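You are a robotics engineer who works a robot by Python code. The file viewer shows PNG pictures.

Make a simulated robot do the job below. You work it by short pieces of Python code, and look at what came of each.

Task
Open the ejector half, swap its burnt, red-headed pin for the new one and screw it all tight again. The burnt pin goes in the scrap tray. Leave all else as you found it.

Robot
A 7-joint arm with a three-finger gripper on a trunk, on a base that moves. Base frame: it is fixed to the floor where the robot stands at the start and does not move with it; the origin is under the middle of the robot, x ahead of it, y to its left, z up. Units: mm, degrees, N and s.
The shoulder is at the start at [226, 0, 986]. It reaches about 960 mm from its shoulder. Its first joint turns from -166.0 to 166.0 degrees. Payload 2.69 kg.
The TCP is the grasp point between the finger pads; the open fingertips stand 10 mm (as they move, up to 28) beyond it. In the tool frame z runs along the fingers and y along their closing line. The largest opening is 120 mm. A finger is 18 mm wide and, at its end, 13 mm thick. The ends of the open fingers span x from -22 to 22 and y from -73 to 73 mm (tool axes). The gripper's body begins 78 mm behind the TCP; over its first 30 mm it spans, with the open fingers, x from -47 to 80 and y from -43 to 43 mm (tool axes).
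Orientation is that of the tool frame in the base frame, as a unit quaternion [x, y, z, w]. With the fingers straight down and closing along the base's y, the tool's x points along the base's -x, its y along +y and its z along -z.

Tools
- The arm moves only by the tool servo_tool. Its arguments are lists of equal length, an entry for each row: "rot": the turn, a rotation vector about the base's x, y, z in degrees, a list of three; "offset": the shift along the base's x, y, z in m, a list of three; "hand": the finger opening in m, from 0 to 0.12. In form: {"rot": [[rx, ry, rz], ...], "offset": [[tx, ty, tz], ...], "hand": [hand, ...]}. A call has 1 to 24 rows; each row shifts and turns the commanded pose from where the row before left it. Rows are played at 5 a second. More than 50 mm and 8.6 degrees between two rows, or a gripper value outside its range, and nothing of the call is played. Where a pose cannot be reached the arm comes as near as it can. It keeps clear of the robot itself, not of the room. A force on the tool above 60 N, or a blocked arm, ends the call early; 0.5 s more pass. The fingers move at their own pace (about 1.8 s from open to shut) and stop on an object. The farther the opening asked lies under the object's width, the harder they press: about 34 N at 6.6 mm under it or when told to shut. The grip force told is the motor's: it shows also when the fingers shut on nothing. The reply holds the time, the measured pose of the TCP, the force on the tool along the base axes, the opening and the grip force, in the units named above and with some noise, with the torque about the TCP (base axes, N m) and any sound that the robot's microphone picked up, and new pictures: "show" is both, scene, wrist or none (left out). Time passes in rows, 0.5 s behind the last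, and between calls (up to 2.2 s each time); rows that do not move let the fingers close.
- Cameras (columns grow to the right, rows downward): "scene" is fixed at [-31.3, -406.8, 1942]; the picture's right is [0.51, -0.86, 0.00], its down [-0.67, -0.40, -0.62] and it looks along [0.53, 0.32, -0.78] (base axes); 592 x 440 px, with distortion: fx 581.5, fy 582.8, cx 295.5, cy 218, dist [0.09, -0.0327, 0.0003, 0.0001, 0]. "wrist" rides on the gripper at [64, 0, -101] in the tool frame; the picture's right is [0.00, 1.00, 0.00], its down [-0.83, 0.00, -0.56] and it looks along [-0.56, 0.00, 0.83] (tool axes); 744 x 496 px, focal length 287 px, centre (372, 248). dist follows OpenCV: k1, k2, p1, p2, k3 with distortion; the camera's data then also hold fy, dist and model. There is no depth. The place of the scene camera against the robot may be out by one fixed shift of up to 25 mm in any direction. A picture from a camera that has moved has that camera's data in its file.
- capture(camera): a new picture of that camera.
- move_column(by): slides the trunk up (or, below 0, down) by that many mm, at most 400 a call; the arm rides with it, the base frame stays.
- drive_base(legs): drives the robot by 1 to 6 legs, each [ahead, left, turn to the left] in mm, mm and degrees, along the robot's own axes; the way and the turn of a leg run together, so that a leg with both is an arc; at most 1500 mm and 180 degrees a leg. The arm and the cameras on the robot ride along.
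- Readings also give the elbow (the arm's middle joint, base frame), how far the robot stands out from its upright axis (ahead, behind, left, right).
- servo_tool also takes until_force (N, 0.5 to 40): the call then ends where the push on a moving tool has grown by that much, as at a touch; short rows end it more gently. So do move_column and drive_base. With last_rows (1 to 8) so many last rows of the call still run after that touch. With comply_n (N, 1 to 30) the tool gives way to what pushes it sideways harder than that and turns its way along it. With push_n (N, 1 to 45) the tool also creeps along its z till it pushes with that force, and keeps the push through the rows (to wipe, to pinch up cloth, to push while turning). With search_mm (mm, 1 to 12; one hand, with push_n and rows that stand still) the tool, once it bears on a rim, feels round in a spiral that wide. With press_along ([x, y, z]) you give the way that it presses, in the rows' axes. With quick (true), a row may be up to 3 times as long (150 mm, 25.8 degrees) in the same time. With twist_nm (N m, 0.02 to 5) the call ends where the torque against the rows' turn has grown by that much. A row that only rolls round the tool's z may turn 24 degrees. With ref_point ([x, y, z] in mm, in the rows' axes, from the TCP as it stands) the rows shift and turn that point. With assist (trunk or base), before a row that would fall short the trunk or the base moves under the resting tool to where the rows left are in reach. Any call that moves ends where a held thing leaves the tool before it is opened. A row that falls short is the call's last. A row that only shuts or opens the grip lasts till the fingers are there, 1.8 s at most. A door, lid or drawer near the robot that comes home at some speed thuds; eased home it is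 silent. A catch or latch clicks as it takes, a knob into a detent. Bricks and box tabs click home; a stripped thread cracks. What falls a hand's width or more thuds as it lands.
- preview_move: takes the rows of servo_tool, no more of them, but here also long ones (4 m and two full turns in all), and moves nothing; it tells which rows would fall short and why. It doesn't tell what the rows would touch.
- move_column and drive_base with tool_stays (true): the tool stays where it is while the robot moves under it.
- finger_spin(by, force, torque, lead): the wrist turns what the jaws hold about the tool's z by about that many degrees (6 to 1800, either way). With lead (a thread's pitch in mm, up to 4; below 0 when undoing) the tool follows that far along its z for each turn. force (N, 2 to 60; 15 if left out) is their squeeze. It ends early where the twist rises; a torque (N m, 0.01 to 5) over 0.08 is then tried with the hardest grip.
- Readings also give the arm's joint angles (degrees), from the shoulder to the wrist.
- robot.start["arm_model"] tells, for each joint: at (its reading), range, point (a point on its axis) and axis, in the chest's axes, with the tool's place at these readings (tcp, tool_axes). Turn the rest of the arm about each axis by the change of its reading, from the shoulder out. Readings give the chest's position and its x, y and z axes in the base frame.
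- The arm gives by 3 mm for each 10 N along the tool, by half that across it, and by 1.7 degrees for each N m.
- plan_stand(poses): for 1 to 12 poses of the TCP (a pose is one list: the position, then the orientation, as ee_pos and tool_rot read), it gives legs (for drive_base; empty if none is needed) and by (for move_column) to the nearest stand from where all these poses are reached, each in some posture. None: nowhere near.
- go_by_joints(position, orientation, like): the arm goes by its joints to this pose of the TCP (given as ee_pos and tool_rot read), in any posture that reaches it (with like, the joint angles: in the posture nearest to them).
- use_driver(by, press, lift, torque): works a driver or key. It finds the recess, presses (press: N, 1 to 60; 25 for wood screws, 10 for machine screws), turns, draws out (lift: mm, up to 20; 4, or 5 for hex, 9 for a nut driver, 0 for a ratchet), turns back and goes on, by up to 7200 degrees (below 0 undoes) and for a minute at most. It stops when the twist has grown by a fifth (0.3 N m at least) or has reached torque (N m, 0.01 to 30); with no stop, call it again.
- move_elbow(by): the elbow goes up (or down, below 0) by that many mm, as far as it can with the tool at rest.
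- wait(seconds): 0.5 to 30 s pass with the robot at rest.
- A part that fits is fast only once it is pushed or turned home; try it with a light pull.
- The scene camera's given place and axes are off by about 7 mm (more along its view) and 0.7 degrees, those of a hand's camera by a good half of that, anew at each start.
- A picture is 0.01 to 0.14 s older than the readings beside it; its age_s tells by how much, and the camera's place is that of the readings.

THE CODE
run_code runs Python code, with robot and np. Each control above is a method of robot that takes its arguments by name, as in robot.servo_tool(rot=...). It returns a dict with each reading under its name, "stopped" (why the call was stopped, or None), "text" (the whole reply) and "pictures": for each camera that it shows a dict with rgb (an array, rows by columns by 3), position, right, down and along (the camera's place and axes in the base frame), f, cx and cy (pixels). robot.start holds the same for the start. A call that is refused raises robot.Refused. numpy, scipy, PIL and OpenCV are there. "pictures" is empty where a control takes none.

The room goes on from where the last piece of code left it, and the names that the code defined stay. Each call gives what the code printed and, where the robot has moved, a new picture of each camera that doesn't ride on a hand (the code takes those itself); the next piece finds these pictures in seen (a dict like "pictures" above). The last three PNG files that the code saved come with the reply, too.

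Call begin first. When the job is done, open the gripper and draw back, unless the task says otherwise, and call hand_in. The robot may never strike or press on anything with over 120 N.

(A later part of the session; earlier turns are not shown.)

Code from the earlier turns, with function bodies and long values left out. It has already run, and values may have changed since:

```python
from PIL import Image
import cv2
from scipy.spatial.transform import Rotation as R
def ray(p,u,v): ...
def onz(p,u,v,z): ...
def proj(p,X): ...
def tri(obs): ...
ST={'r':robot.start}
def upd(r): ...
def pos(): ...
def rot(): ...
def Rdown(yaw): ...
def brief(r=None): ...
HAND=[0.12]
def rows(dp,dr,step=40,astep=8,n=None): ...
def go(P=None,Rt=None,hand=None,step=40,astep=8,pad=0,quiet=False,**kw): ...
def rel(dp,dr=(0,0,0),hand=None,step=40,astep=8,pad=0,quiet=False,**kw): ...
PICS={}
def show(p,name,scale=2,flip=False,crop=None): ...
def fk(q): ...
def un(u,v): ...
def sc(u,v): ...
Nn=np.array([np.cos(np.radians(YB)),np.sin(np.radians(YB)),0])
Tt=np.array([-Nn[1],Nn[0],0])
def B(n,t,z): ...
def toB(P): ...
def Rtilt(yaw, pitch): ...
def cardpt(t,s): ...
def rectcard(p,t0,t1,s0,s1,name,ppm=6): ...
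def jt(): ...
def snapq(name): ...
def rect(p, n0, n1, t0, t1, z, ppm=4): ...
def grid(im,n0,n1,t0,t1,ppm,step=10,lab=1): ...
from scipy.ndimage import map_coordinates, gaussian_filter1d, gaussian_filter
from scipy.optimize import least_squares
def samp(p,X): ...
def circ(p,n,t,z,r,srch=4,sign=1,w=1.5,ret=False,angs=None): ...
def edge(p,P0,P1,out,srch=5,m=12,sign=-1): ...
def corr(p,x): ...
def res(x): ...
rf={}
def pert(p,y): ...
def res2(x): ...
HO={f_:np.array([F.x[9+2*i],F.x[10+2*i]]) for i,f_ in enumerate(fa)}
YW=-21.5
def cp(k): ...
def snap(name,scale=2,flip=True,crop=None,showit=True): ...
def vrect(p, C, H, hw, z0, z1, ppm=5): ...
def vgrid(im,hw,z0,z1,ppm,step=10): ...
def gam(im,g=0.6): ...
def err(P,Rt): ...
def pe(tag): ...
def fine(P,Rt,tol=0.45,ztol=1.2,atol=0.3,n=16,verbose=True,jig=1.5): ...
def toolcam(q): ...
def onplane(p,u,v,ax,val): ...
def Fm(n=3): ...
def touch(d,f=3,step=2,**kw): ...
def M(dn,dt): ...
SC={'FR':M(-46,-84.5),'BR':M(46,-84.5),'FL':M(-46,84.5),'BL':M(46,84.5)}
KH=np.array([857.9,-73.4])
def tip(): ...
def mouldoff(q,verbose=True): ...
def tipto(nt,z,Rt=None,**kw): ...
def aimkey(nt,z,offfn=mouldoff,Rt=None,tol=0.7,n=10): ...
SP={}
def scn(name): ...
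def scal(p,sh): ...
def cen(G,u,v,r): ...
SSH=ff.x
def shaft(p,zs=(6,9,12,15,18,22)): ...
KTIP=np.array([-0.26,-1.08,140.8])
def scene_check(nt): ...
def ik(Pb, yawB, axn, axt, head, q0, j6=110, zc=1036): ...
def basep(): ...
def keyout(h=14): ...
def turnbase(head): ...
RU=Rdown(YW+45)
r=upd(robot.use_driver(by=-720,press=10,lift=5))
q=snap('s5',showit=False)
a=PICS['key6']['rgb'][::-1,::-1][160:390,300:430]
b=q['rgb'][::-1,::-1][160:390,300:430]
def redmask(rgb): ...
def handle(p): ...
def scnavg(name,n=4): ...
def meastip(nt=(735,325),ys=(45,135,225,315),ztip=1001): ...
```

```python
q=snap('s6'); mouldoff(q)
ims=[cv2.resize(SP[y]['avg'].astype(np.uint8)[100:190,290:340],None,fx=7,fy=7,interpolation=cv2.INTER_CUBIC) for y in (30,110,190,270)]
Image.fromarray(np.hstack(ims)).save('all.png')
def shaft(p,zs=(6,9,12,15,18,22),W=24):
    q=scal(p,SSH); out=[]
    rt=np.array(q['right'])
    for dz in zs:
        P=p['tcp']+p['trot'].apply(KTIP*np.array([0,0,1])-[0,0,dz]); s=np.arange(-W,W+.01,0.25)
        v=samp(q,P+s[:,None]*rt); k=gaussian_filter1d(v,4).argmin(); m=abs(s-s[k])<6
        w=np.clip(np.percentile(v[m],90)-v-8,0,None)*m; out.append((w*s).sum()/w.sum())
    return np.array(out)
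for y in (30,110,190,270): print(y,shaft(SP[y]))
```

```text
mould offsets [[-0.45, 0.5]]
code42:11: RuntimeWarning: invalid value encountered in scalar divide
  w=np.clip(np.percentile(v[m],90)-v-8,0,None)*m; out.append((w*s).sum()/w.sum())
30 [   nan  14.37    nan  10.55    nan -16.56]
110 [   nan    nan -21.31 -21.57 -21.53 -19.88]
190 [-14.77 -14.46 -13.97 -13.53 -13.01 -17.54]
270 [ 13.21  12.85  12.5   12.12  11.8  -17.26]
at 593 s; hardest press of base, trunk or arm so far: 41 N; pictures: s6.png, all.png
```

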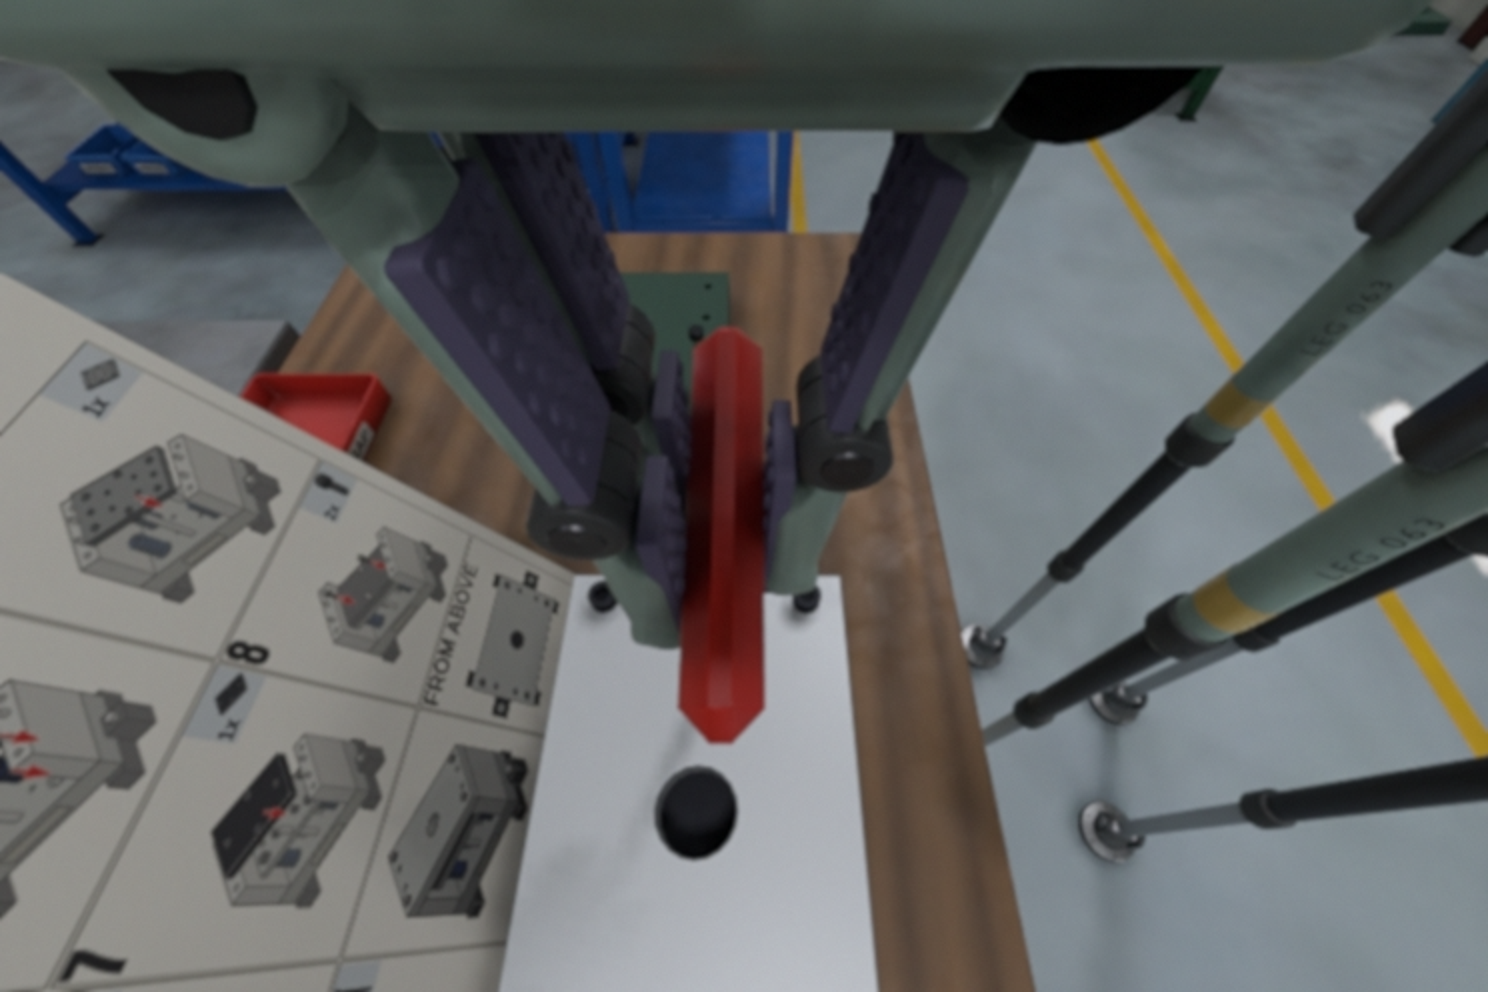

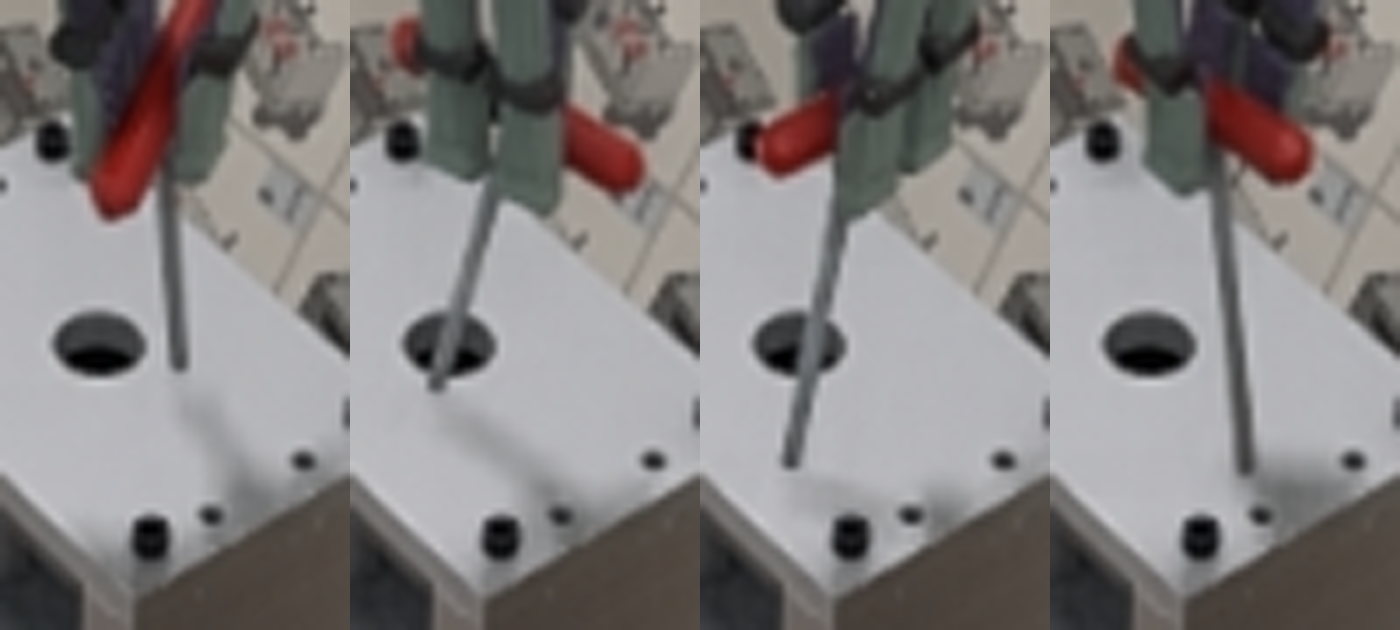

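```python
class Halt(Exception): pass
_rel=rel
def rel(dp,dr=(0,0,0),hand=None,step=40,astep=8,pad=0,quiet=False,allow=False,**kw):
    r=_rel(dp,dr,hand=hand,step=step,astep=astep,pad=pad,quiet=quiet,**kw)
    if 'leant' in r['text']: brief(r); raise Halt('leant')
    if 'out of reach' in r['text'] and not allow: brief(r); raise Halt('reach')
    if r['stopped'] and not allow: raise Halt(r['stopped'])
    return r
def touch(d,f=3,step=2,**kw):
    r=_rel(d,step=step,until_force=f,quiet=True,**kw) ; return r
_brief=brief
def brief(r=None):
    r=r or ST['r']
    Rm=R.from_quat(r['tool_rot']); z=Rm.apply([0,0,1]); x=Rm.apply([-1,0,0])
    print('t',r['t'],'B',toB(r['ee_pos']),'yawW %.1f'%((np.degrees(np.arctan2(x[1],x[0]))-YW)%360),'z',np.round(toB(z)*57.3,1)[:2],'F',toB(r['force']),'T',toB(r['ft_torque']),'gap',r['finger_gap'],'gf',r['gripper_force'],'| stop:',(r['stopped'] or '')[:70])
    known=('t:','ee_pos','tool_rot','force:','ft_torque','finger_gap','gripper_force','joint angles','elbow','trunk travel','robot x','stands out','chest ','joints allow','hardest press of base, trunk or arm so far: 41 N','stopped in row')
    for l in r['text'].split('\n'):
        if not l.startswith(known): print('   |',l)
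def fitkey(names,T,D,ds=np.arange(4,60,3.),verbose=True):
    T=np.array(T,float);D=np.array(D,float)/np.linalg.norm(D)
    for it in range(3):
        A=[];b=[]
        for nme in names:
            p=SP[nme]; q=scal(p,SSH); Rt=p['trot']
            for d in ds:
                P=p['tcp']+Rt.apply(T-D*d); v_=P-q['position']; e=np.cross(Rt.apply(D),v_); e/=np.linalg.norm(e); e*=np.sign(e@q['right'])
                s=np.arange(-9,9.01,0.25); v=samp(q,P+s[:,None]*e)
                l,r_=v[:6].mean(),v[-6:].mean()
                if min(l,r_)<150 or abs(l-r_)>12: continue
                w=np.clip((l+r_)/2-v-8,0,None)
                if w.max()<30: continue
                c=(w*s).sum()/w.sum(); et=Rt.inv().apply(e)
                A.append([et[0],et[1],-d*et[0],-d*et[1],1]); b.append(c)
        A=np.array(A);b=np.array(b)
        f=least_squares(lambda x:np.r_[A@x-b,x[4]*0.5],np.zeros(5),loss='soft_l1',f_scale=0.2); x=f.x
        T=T+[x[0],x[1],0]; D=D+[x[2],x[3],0]; D/=np.linalg.norm(D)
    if verbose: print('tip',T,'dir deg',np.degrees(D[:2]),'bias',x[4],'n',len(b),'rms',np.std(f.fun),'line at z=0',T-D*T[2]/D[2])
    return T,D
T,D=fitkey([30,110,190,270],[-23.5,-1.1,138.8],[-0.167,0,0.986])
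```

```text
tip [-25.22  -1.02 138.8 ] dir deg [-10.35  -0.45] bias -0.05542142448343964 n 54 rms 0.11930790433231034 line at z=0 [0.28 0.09 0.  ]
at 593 s; hardest press of base, trunk or arm so far: 41 N; pictures: none, as the robot has not moved
```

```python
KD=D.copy(); KTIP=np.array([0.28,0.09,0])+KD*140.8
def Rkey(yaw):
    # tool orientation that sets the key's axis straight down
    a=np.cross(KD,[0,0,1.]); ang=np.arcsin(np.linalg.norm(a)); 
    return Rdown(YW+yaw)*R.from_rotvec(a/max(np.linalg.norm(a),1e-9)*ang)
print(Rkey(180).apply(KD))
go(B(735,325,1152),Rdown(YW+180),quiet=True)
turnbase(45)
go(B(740,200,1152),Rdown(YW+180),quiet=True)
go(B(800,130,1110),Rkey(180),quiet=True); jt()
turnbase(15)
go(B(857.9,-30,1070),Rkey(180),pad=1,quiet=True); jt()
def rackoff(q,verbose=True,near=None,skip=()):
    L=[];W=[]
    for h,(n,t,r_) in rf.items():
        if h in skip: continue
        uv=proj(q,B(*HO[h],888.6))
        if not(15<uv[0]<729 and 15<uv[1]<400): continue
        c=circ(q,*HO[h],888.6,r_-0.15,srch=2.5)
        if c is not None and c[3]>0.72 and abs(c[2]-r_+0.15)<0.45: L.append(c[:2]-HO[h]); W.append(HO[h])
    if verbose: print('rack offsets',np.round(L,2).tolist())
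    if not L: return np.zeros(2)
    L=np.array(L);W=np.array(W)
    if near is not None and len(L)>3:
        k=np.argsort(np.linalg.norm(W-near,axis=1))[:4]; L=L[k]
    return np.median(L,0)
q=snap('k7a'); print(rackoff(q)); print(circ(q,*KH,888.6,3,srch=3))
```

```text
[-0.  0. -1.]
base [161.45 157.77  45.6 ]
  q [-10.3, 116.8, 59.1, 93.9, 57.8, 115.7, -53.9] elbowB [ 519.25  559.67 1214.7 ] tcpB [ 734.56  326.55 1152.9 ]
  q [16.7, 119.2, 72.2, 88.8, 69.9, 101.7, -66.9] elbowB [ 604.21  436.96 1223.5 ] tcpB [ 800.5   129.18 1109.8 ]
base [161.24 156.71  14.9 ]
  q [-31.3, 111.1, 57.5, 105.3, 68.9, 108.6, -68.1] elbowB [ 626.69  434.18 1184.1 ] tcpB [ 801.11  128.99 1108.7 ]
  q [-5.1, 114.0, 73.8, 87.5, 75.6, 102.6, -72.5] elbowB [ 696.28  296.63 1191.3 ] tcpB [ 859.22  -28.18 1073.  ]
rack offsets [[0.11, 0.49], [0.02, 0.73], [0.04, 0.66], [0.01, 0.74], [-0.08, 0.73], [0.05, 0.74], [-0.01, 0.69], [-0.11, 0.57], [0.18, 0.69]]
[0.02 0.69]
[857.23 -69.25   3.4    0.33]
at 609 s; hardest press of base, trunk or arm so far: 41 N; pictures: scene, k7a.png
```

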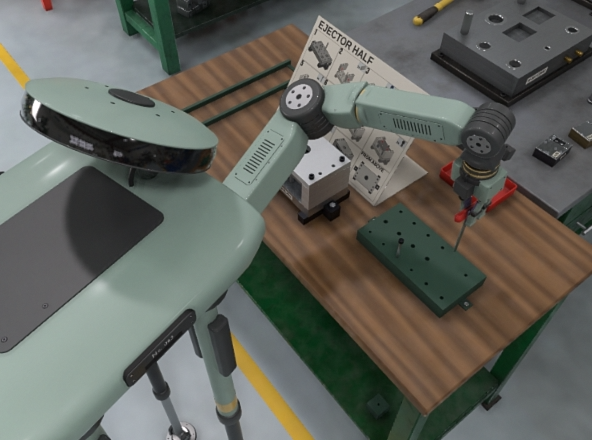

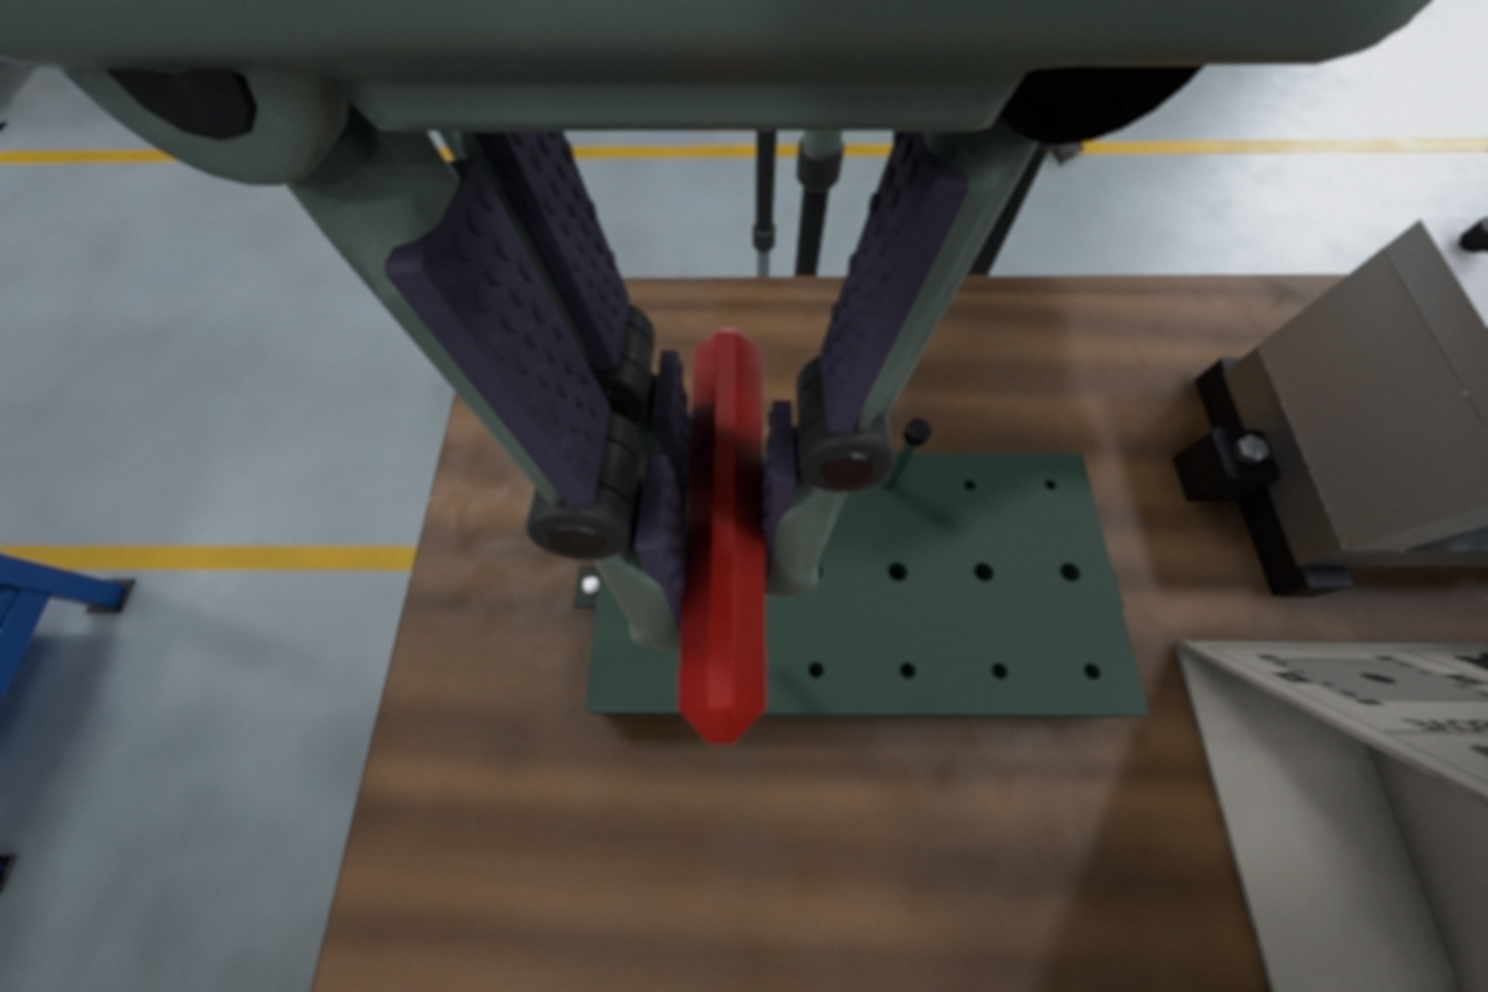

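```python
Rt=Rkey(180)
go(B(*KH,1045),Rt,quiet=True)
aimkey(KH,891.5,offfn=lambda q,verbose=False: rackoff(q,verbose,near=KH),Rt=Rt,tol=0.35)
r=touch([0,0,-10],2.5,step=1.5); print(toB(tip()),Fm())
```

```text
aim 9 err [-0.13 -0.78 -0.35] off [-0.2  -0.35] dr [-0.05 -0.06 -0.33]
t 635.4 B [ 858.62  -75.02 1031.5 ] yawW 179.8 z [10.4 -0.3] F [0.43 0.28 0.5 ] T [-0.04  0.02 -0.02] gap 15.7 gf 33.8 | stop: stopped in row 2: the force on the tool changed by as much as was aske
[859.03 -74.79 890.75] [-0.22 -0.19  0.21]
at 636 s; hardest press of base, trunk or arm so far: 41 N; pictures: scene
```

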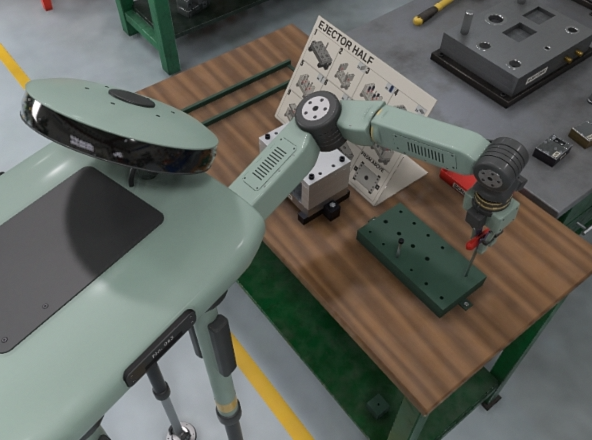

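```python
r=touch([0,0,-8],3.5,step=1.5); print(toB(tip()),Fm(),ST['r']['ft_torque'])
```

```text
t 637.4 B [ 858.01  -74.83 1031.5 ] yawW 179.8 z [10.4 -0.3] F [-0.37  0.39 -0.2 ] T [-0.02  0.01  0.01] gap 15.7 gf 33.5 | stop: stopped in row 3: the force on the tool changed by as much as was aske
[858.42 -74.61 890.75] [-0.13 -0.14  0.12] [-0.04, 0.01, 0.02]
at 638 s; hardest press of base, trunk or arm so far: 41 N; pictures: scene
```

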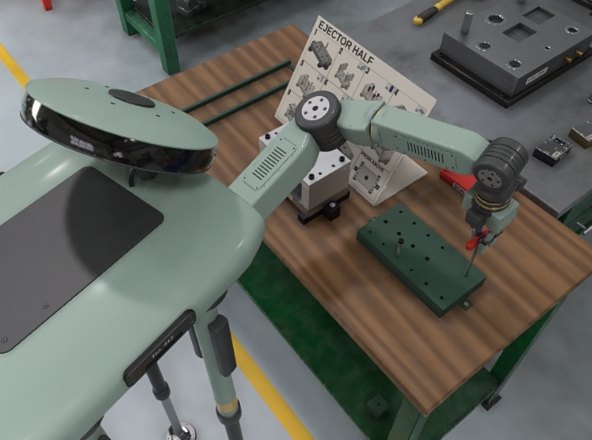

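```python
KL=143.0; KTIP=np.array([0.28,0.09,0])+KD*KL
def peck(nt,zs,tipf,depth=4,f=3.0,maxn=25,step=0.6,offfn=None,log=True,Rt=None):
    # nt: aim in bench coords; zs: height of the tip at contact
    cand=[(0,0)]*3+[(step*np.cos(a),step*np.sin(a)) for a in np.radians(np.arange(0,360,60))]+[(2*step*np.cos(a),2*step*np.sin(a)) for a in np.radians(np.arange(15,360,30))]
    nt=np.array(nt,float)
    for i in range(maxn):
        c=nt+cand[i%len(cand)]
        if toB(tipf())[2]<zs+1.2: rel([0,0,zs+2.5-toB(tipf())[2]],quiet=True)
        for j in range(3):
            e=np.r_[c,zs+2.5]-toB(tipf())
            if np.linalg.norm(e[:2])<0.4: break
            dr=np.zeros(3) if Rt is None else (Rt*rot().inv()).as_rotvec(degrees=True)
            if np.linalg.norm(dr)<0.4: dr*=0
            rel(B(*e)*(0.7 if np.linalg.norm(e[:2])<2 else 1),dr*0.7,pad=1,quiet=True)
        z0=toB(tipf())[2]
        r=upd(robot.servo_tool(rot=[[0,0,0]]*4,offset=[[0,0,-(z0-zs+depth+1)/4000]]*4,hand=[HAND[0]]*4,until_force=f))
        P=toB(tipf())
        if log: print('peck',i,np.round(P[:2]-nt,2),'dz %.1f'%(P[2]-zs),'F',toB(r['force']),'stop' if r['stopped'] else '')
        if P[2]<zs-depth*0.6: return True
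    return False
ok=peck(KH,888.6,tip); print(ok)
```

```text
peck 0 [-0.82 -0.43] dz -0.8 F [ 0.54 -0.54  0.5 ] stop
peck 1 [ 0.33 -0.74] dz -3.4 F [-0.24 -0.74 -0.1 ] 
True
at 644 s; hardest press of base, trunk or arm so far: 41 N; pictures: scene
```

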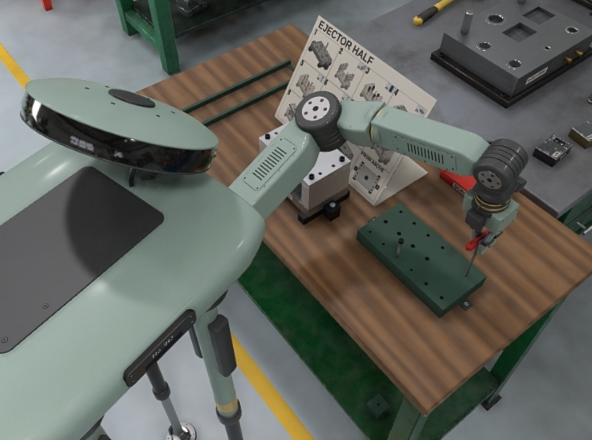

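```python
r=touch([0,0,-32],5,step=3); print(toB(tip()),Fm(),ST['r']['ft_torque'])
```

```text
t 646.7 B [ 856.19  -73.52 1002.3 ] yawW 179.9 z [10.8 -0.3] F [ 1.28 -0.24  0.4 ] T [-0.01 -0.11  0.  ] gap 15.7 gf 33.4 | stop: stopped in row 11: the force on the tool changed by as much as was ask
[857.49 -73.43 859.36] [ 0.98 -0.59  0.19] [-0.07, -0.07, 0.0]
at 648 s; hardest press of base, trunk or arm so far: 41 N; pictures: scene
```

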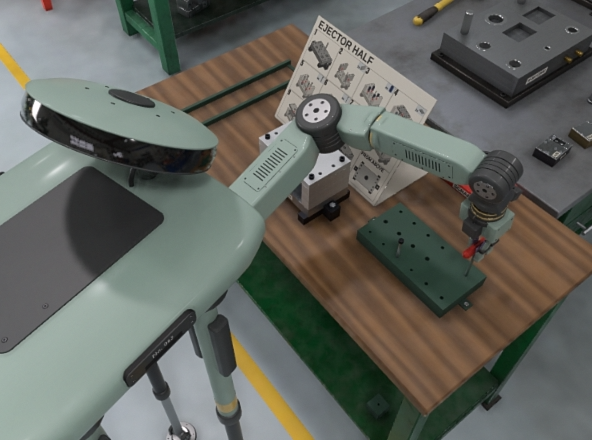

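```python
rel([0,0,0],hand=20,pad=1,quiet=True); rel([0,0,0],hand=36,pad=1,quiet=True)
rel([0,0,50],step=15,quiet=True)
def viewkey():
    go(B(857.5,-20,1055),Rdown(YW+225),quiet=True)
    go(B(857.5,-20,1045),Rdown(YW+270),hand=80,pad=3,quiet=True); q1=snap('key1',showit=False); o1=rackoff(q1,False,near=KH)
    go(B(857.5,-73,1050),Rdown(YW+180),pad=3,quiet=True); q2=snap('key2',showit=False); o2=rackoff(q2,False,near=KH)
    def redc(q,P,e,W=16):
        s=np.arange(-W,W+.01,0.1); uv=proj(q,P+s[:,None]*e); rgb=q['rgb'].astype(float)
        v=map_coordinates(rgb[...,0]-rgb[...,1],[uv[:,1],uv[:,0]],order=1); k=len(s)//2
        top=v[k-20:k+20].mean() if W<20 else np.median(v[k-300:k+300])
        ed=[]
        for sg in (-1,1):
            vv=v[k::sg]; g=gaussian_filter1d(vv,4,order=1); j=g.argmin(); ed.append(sg*j*0.1)
        return np.mean(ed),ed[1]-ed[0]
    a=[redc(q2,B(858+dn,-73.3,999),Tt) for dn in (-30,-15,0,15,30)]
    tt=np.polyfit([-30,-15,0,15,30],[x[0] for x in a],1)
    b=[redc(q1,B(858,-73.3+tt[1],z),Nn,55) for z in (996,999,1002)]
    out=np.array([858+np.mean([x[0] for x in b])-o1[0],-73.3+tt[1]-o2[1]]); yaw=np.degrees(tt[0])
    print('handle',out,'yaw vs YB',yaw,'w',np.round([x[1] for x in a],1),'l',np.round([x[1] for x in b],1),o1,o2)
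    ims=[vgrid(gam(vrect(q1,B(857.9,-73.4,0),Nn,55,875,1020,6)),55,875,1020,6,5),grid(gam(rect(q2,785,930,-100,-45,999,6)),785,930,-100,-45,6,5,2)]
    Image.fromarray(np.hstack(ims)).save('all.png')
    return out,yaw
HK,hy=viewkey()
```

```text
handle [857.92 -65.97] yaw vs YB 0.4392676429336298 w [16.4 16.4 16.3 16.3 16.1] l [90.4 90.3 89.4] [ 0.29 -0.48] [ 0.25 -0.4 ]
at 657 s; hardest press of base, trunk or arm so far: 41 N; pictures: scene, all.png
```

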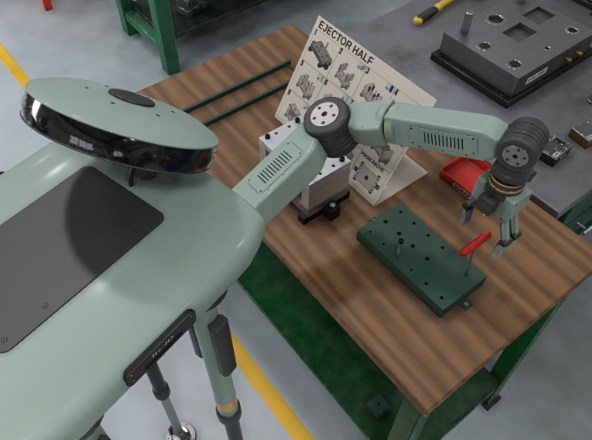

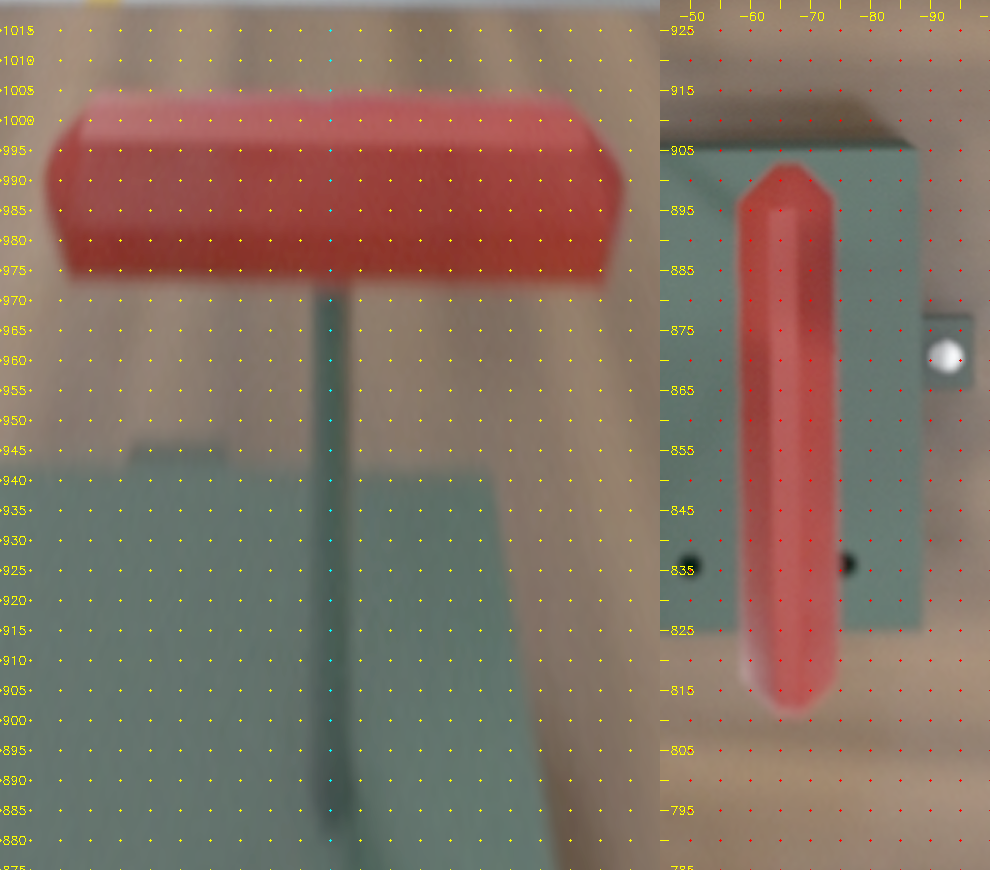

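```python
RK=Rdown(YW+180)
rel([0,0,0],hand=46,pad=1,quiet=True)
go(B(*KH,1030),RK,quiet=True)
go(B(*KH,990),RK,step=10,quiet=True)
q=snap('tmp',showit=False); off=rackoff(q,near=KH)
fine(B(*(KH+off*0.5),990),RK,tol=0.4,atol=0.2,n=25)
q=snap('tmp',showit=False); off=rackoff(q,near=KH)
for g in (36,28,22,18): rel([0,0,0],hand=g,pad=1,quiet=True)
rel([0,0,0],hand=0,pad=3); KEYP=pos().copy(); KEYR=rot()
q=snap('key5',showit=False)
r=rel([0,0,45],step=4,until_force=10,pad=1)
go(B(858,-42,1033),RK,pad=1,quiet=True)
r=touch([0,0,-25],3); KL=pos()[2]-888.6; print('KL',KL)
rel([0,0,40],quiet=True)
```

```text
rack offsets [[-0.09, -1.02], [-0.05, -1.08], [0.02, -0.91], [0.08, -0.95], [0.08, -0.81], [0.05, -0.9], [0.2, -0.81], [0.12, -0.86], [0.07, -0.96], [0.23, -1.02]]
fine 1 True off [-0.09  0.34  0.8 ] [-0.02  0.11  0.07] F [-0.32 -0.02  0.3 ]
rack offsets [[-0.37, -0.74], [-0.39, -0.67], [-0.39, -0.72], [-0.5, -0.69], [-0.41, -0.71], [-0.29, -0.76], [-0.58, -0.86], [-0.5, -0.61], [-0.68, -0.52], [-0.67, -1.04]]
t 666.5 B [857.8  -73.52 990.7 ] yawW 180.1 z [ 0.3 -0.3] F [-0.09 -0.04  1.2 ] T [-0.01 -0.    0.03] gap 15.2 gf 34.3 | stop: 
   | mean force: [0.06, -0.06, -0.15]
t 669.3 B [ 858.47  -73.03 1036.5 ] yawW 180.1 z [ 0.3 -0.3] F [-0.17  0.15  0.2 ] T [ 0.   -0.01 -0.01] gap 15.2 gf 33.8 | stop: 
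t 672.4 B [ 857.31  -43.19 1020.3 ] yawW 180.2 z [0.2 0.4] F [0.02 0.22 0.6 ] T [ 0.04 -0.02  0.02] gap 15.2 gf 33.3 | stop: stopped in row 9: the force on the tool changed by as much as was aske
KL 131.69999999999993
at 674 s; hardest press of base, trunk or arm so far: 41 N; pictures: scene
```

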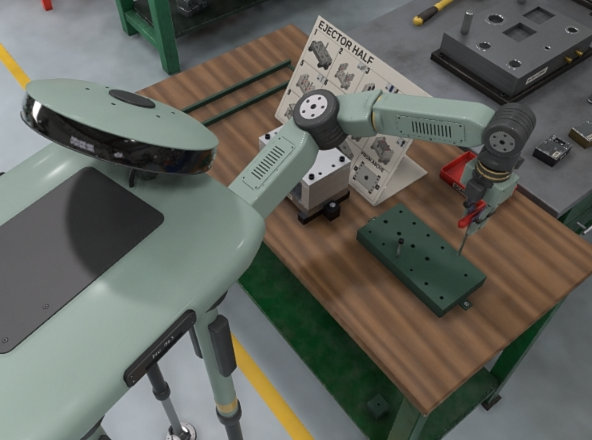

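```python
KTIP=np.array([0,0,KL]);KD=np.array([0,0,1.])
def key_to_mould():
    go(B(800,110,1100),Rdown(YW+180),quiet=True)
    turnbase(45)
    go(B(740,200,1148),Rdown(YW+180),quiet=True)
    go(B(735,325,1148),Rdown(YW+180),quiet=True)
def measkey(nt=(738,322),ys=(225,135,45),ztip=1003):
    global KTIP,KD
    for y in ys:
        go(B(*nt,ztip+KL),Rdown(YW+y),pad=3,quiet=True); scnavg(y)
    T,D=fitkey(list(ys),KTIP,KD); KTIP=T;KD=D
key_to_mould()
turnbase(60)
measkey(ys=(270,190,110,30))
```

```text
base [160.81 157.51  44.6 ]
  q [23.7, 118.1, 75.9, 77.9, 64.0, 108.1, -64.5] elbowB [ 625.88  398.26 1213.6 ] tcpB [ 798.96  106.56 1104.3 ]
base [159.3 158.3  59.8]
  q [12.8, 121.1, 67.6, 84.5, 58.6, 111.7, -50.6] elbowB [ 502.39  549.62 1232.7 ] tcpB [ 737.65  319.71 1148.2 ]
tip [ -1.     0.34 131.7 ] dir deg [-0.42 -0.11] bias 0.24585645092545913 n 45 rms 0.2712242854714606 line at z=0 [-0.02  0.59  0.  ]
at 696 s; hardest press of base, trunk or arm so far: 41 N; pictures: scene
```

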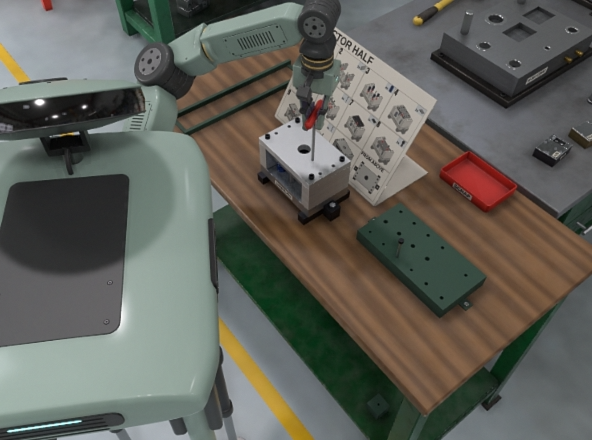

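```python
def keyout(zc,sg=1):
    # lift until the tip is above zc; ease the flats if it binds
    for i in range(6):
        h=zc-tip()[2]
        if h<1: return True
        r=touch([0,0,h+1],7,step=3)
        if not r['stopped']: return True
        F=Fm(); Tq=np.array(ST['r']['ft_torque']); print('binds',toB(F),toB(Tq),toB(tip()))
        rel([0,0,0],dr=[0,0,-3*sg*(-1)**i],pad=1,quiet=True)
    raise Halt('key binds')
def elbow_up(j6max=110):
    for i in range(3):
        if ST['r']['joint angles'][5]<=j6max or ST['r']['joint angles'][1]>122: break
        r=upd(robot.move_elbow(by=10))
    jt()
RU=Rdown(YW+45)
go(B(735,325,1148),RU,quiet=True)
go(B(*SC['FL'],1148),RU,quiet=True)
turnbase(66)
go(B(*SC['FL'],1141),RU,quiet=True)
elbow_up()
aimkey(SC['FL'],1007,Rt=RU,tol=0.5); jt()
q=snap('s4',showit=False); mouldoff(q)
r=upd(robot.use_driver(by=-720,press=10,lift=5)); brief(r); print(toB(tip())); jt()
```

```text
base [159.25 161.09  66.4 ]
  q [4.4, 118.3, 64.6, 85.6, 60.7, 114.2, 97.4] elbowB [ 428.77  623.2  1220.2 ] tcpB [ 701.79  454.92 1149.2 ]
  q [2.0, 122.8, 69.8, 86.5, 56.3, 109.1, 100.5] elbowB [ 407.75  616.76 1238.7 ] tcpB [ 703.25  455.83 1139.1 ]
aim 4 err [-0.33 -0.25  1.09] off [0.36 1.72] dr [-0.38  0.16  0.07]
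  q [2.2, 121.3, 68.3, 87.5, 58.0, 109.9, 99.2] elbowB [ 411.67  620.93 1235.8 ] tcpB [ 702.57  454.59 1137.6 ]
mould offsets [[0.46, 1.65], [0.21, 2.09], [-0.11, 1.88], [0.62, 1.36]]
t 776.6 B [ 703.53  454.87 1131.7 ] yawW 61.3 z [-0.3 -0.4] F [-0.33 -1.32 -0.1 ] T [-0.13  0.09 -0.02] gap 15.2 gf 34.1 | stop: 
   | turned: -719.0
[ 703.1   455.01 1000.  ]
  q [3.2, 118.2, 66.7, 87.9, 59.9, 111.4, 81.6] elbowB [ 423.99  628.6  1219.3 ] tcpB [ 703.53  454.87 1131.7 ]
at 777 s; hardest press of base, trunk or arm so far: 41 N; pictures: scene
```

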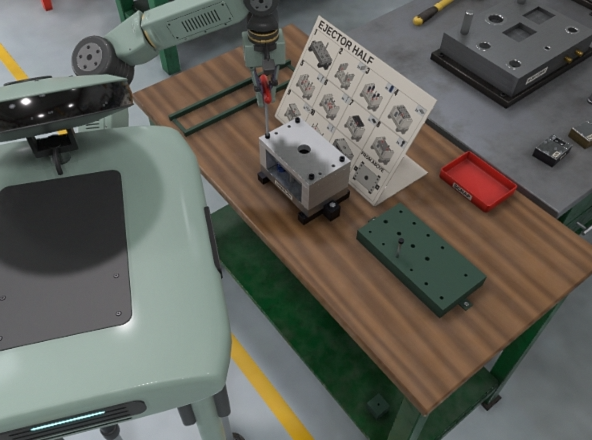

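```python
keyout(1014); print(toB(tip()))
go(B(738,322,1147),Rdown(YW+45),quiet=True)
turnbase(55)
measkey(ys=(30,110,190,270))
def key_to_rack():
    go(B(735,325,1148),Rdown(YW+180),quiet=True)
    if basep()[2]>48: turnbase(45)
    go(B(740,200,1148),Rdown(YW+180),quiet=True)
    go(B(800,130,1100),Rkey(180),quiet=True)
    turnbase(15)
    Rt=Rkey(180)
    go(B(*KH,1060),Rt,quiet=True); go(B(*KH,1030),Rt,quiet=True)
    aimkey(KH,893,offfn=lambda q,verbose=False: rackoff(q,verbose,near=KH),Rt=Rt,tol=0.8,n=3)
    q=snap('tmp',showit=False); off=rackoff(q,False,near=KH)
    if not peck(KH+off*0.6,888.6,tip): raise Halt('no hole')
    r=touch([0,0,-32],5,step=3); print(toB(tip()),Fm())
    if tip()[2]>862: raise Halt('not at bottom')
    rel([0,0,0],hand=20,pad=1,quiet=True); rel([0,0,0],hand=44,pad=1,quiet=True)
    rel([0,0,60],step=15,quiet=True)
key_to_rack()
q=snap('k8a')
```

```text
[ 702.91  455.33 1015.51]
base [163.04 160.25  54.7 ]
  q [4.9, 119.0, 64.8, 87.8, 58.8, 113.1, 83.1] elbowB [ 511.82  556.45 1223.5 ] tcpB [ 740.14  324.49 1147.1 ]
tip [ -1.16  -1.12 131.7 ] dir deg [-0.32 -0.02] bias 0.26134921430709224 n 51 rms 0.26901129612919894 line at z=0 [-0.43 -1.08  0.  ]
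base [163.32 160.36  45.3 ]
  q [-10.8, 115.9, 58.7, 94.7, 58.4, 115.4, -54.1] elbowB [ 522.93  560.18 1210.6 ] tcpB [ 735.76  323.58 1149.3 ]
base [160.83 157.19  14.8 ]
  q [-30.3, 113.8, 63.7, 99.8, 60.8, 109.4, -66.0] elbowB [ 628.8   425.21 1198.9 ] tcpB [ 796.46  133.05 1097.7 ]
aim 2 err [-0.31  0.6  -0.19] off [ 0.76 -0.64] dr [0.48 0.13 0.06]
peck 0 [-1.1  -0.24] dz -4.7 F [ 0.21 -0.24 -0.7 ] 
t 817.7 B [858.48 -75.72 991.4 ] yawW 179.8 z [ 0.4 -0. ] F [-0.5   0.44 -1.1 ] T [0.06 0.02 0.04] gap 15.2 gf 34.2 | stop: stopped in row 11: the force on the tool changed by as much as was ask
[858.14 -74.72 859.69] [ 0.04  0.06 -0.61]
at 822 s; hardest press of base, trunk or arm so far: 41 N; pictures: scene, k8a.png
```

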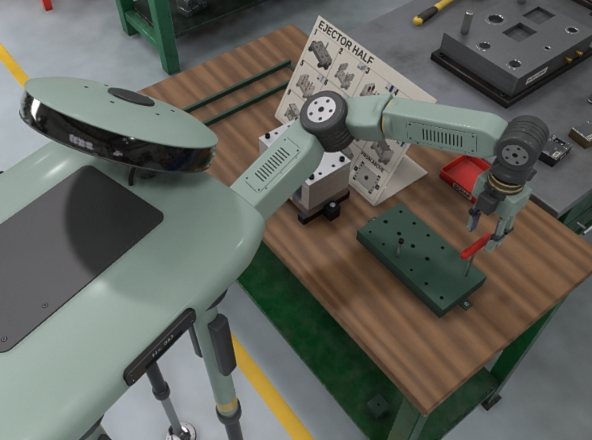

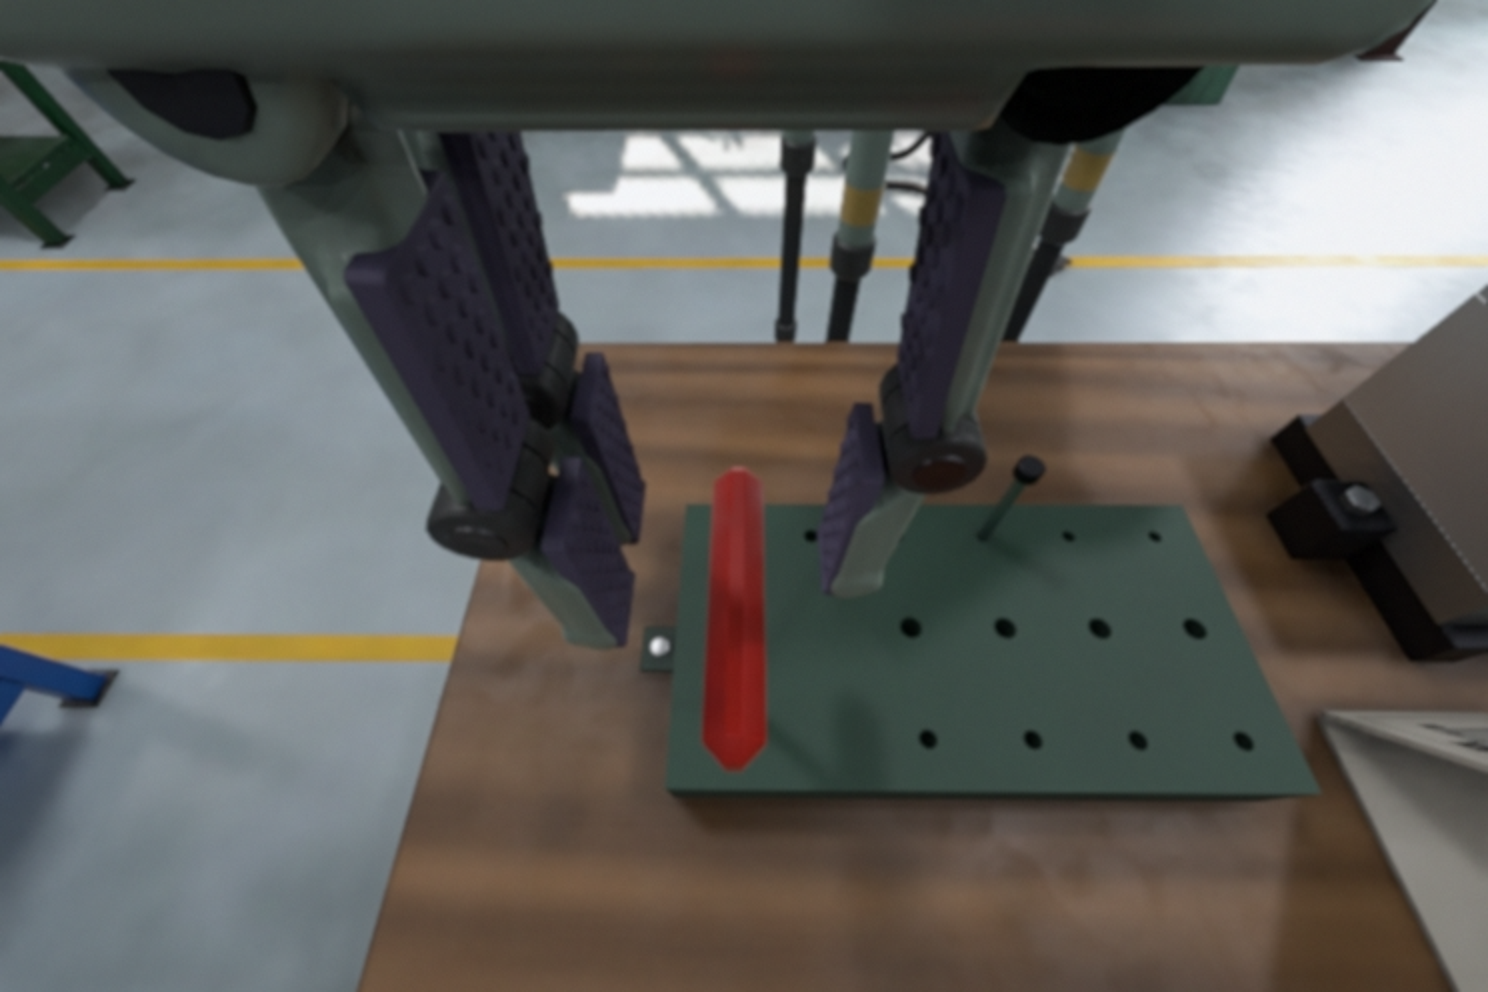

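```python
go(B(800,100,1070),Rdown(YW+180),hand=24,quiet=True)
turnbase(30)
go(B(*SC['FR'],1070),Rdown(YW+90),quiet=True)
go(B(*SC['FR'],1040),Rdown(YW+90),pad=2,quiet=True)
q=snap('p1'); off=mouldoff(q)
fine(B(*(SC['FR']+off),1020.5),Rdown(YW+90),tol=0.5,ztol=0.8); jt()
q=snap('p2'); off=mouldoff(q)
Image.fromarray(grid(gam(rect(q,685,725,265,305,1004,20),0.5),685,725,265,305,20,2,2)).save('all.png')
```

```text
base [160.21 158.45  30.4 ]
  q [-1.6, 116.6, 73.7, 93.1, 61.9, 103.2, -69.2] elbowB [ 642.47  412.19 1206.5 ] tcpB [ 800.47  100.69 1070.5 ]
mould offsets [[0.74, -0.23]]
fine 16 False off [ 1.42 -0.91 -0.5 ] [-0.57 -0.03 -0.26] F [-0.35  0.07  0.9 ]
  q [-38.3, 107.6, 62.9, 121.9, 59.9, 101.6, 28.9] elbowB [ 508.71  575.36 1160.6 ] tcpB [ 706.33  284.3  1020.  ]
mould offsets [[0.26, -0.69]]
at 841 s; hardest press of base, trunk or arm so far: 41 N; pictures: scene, p1.png, p2.png, all.png
```

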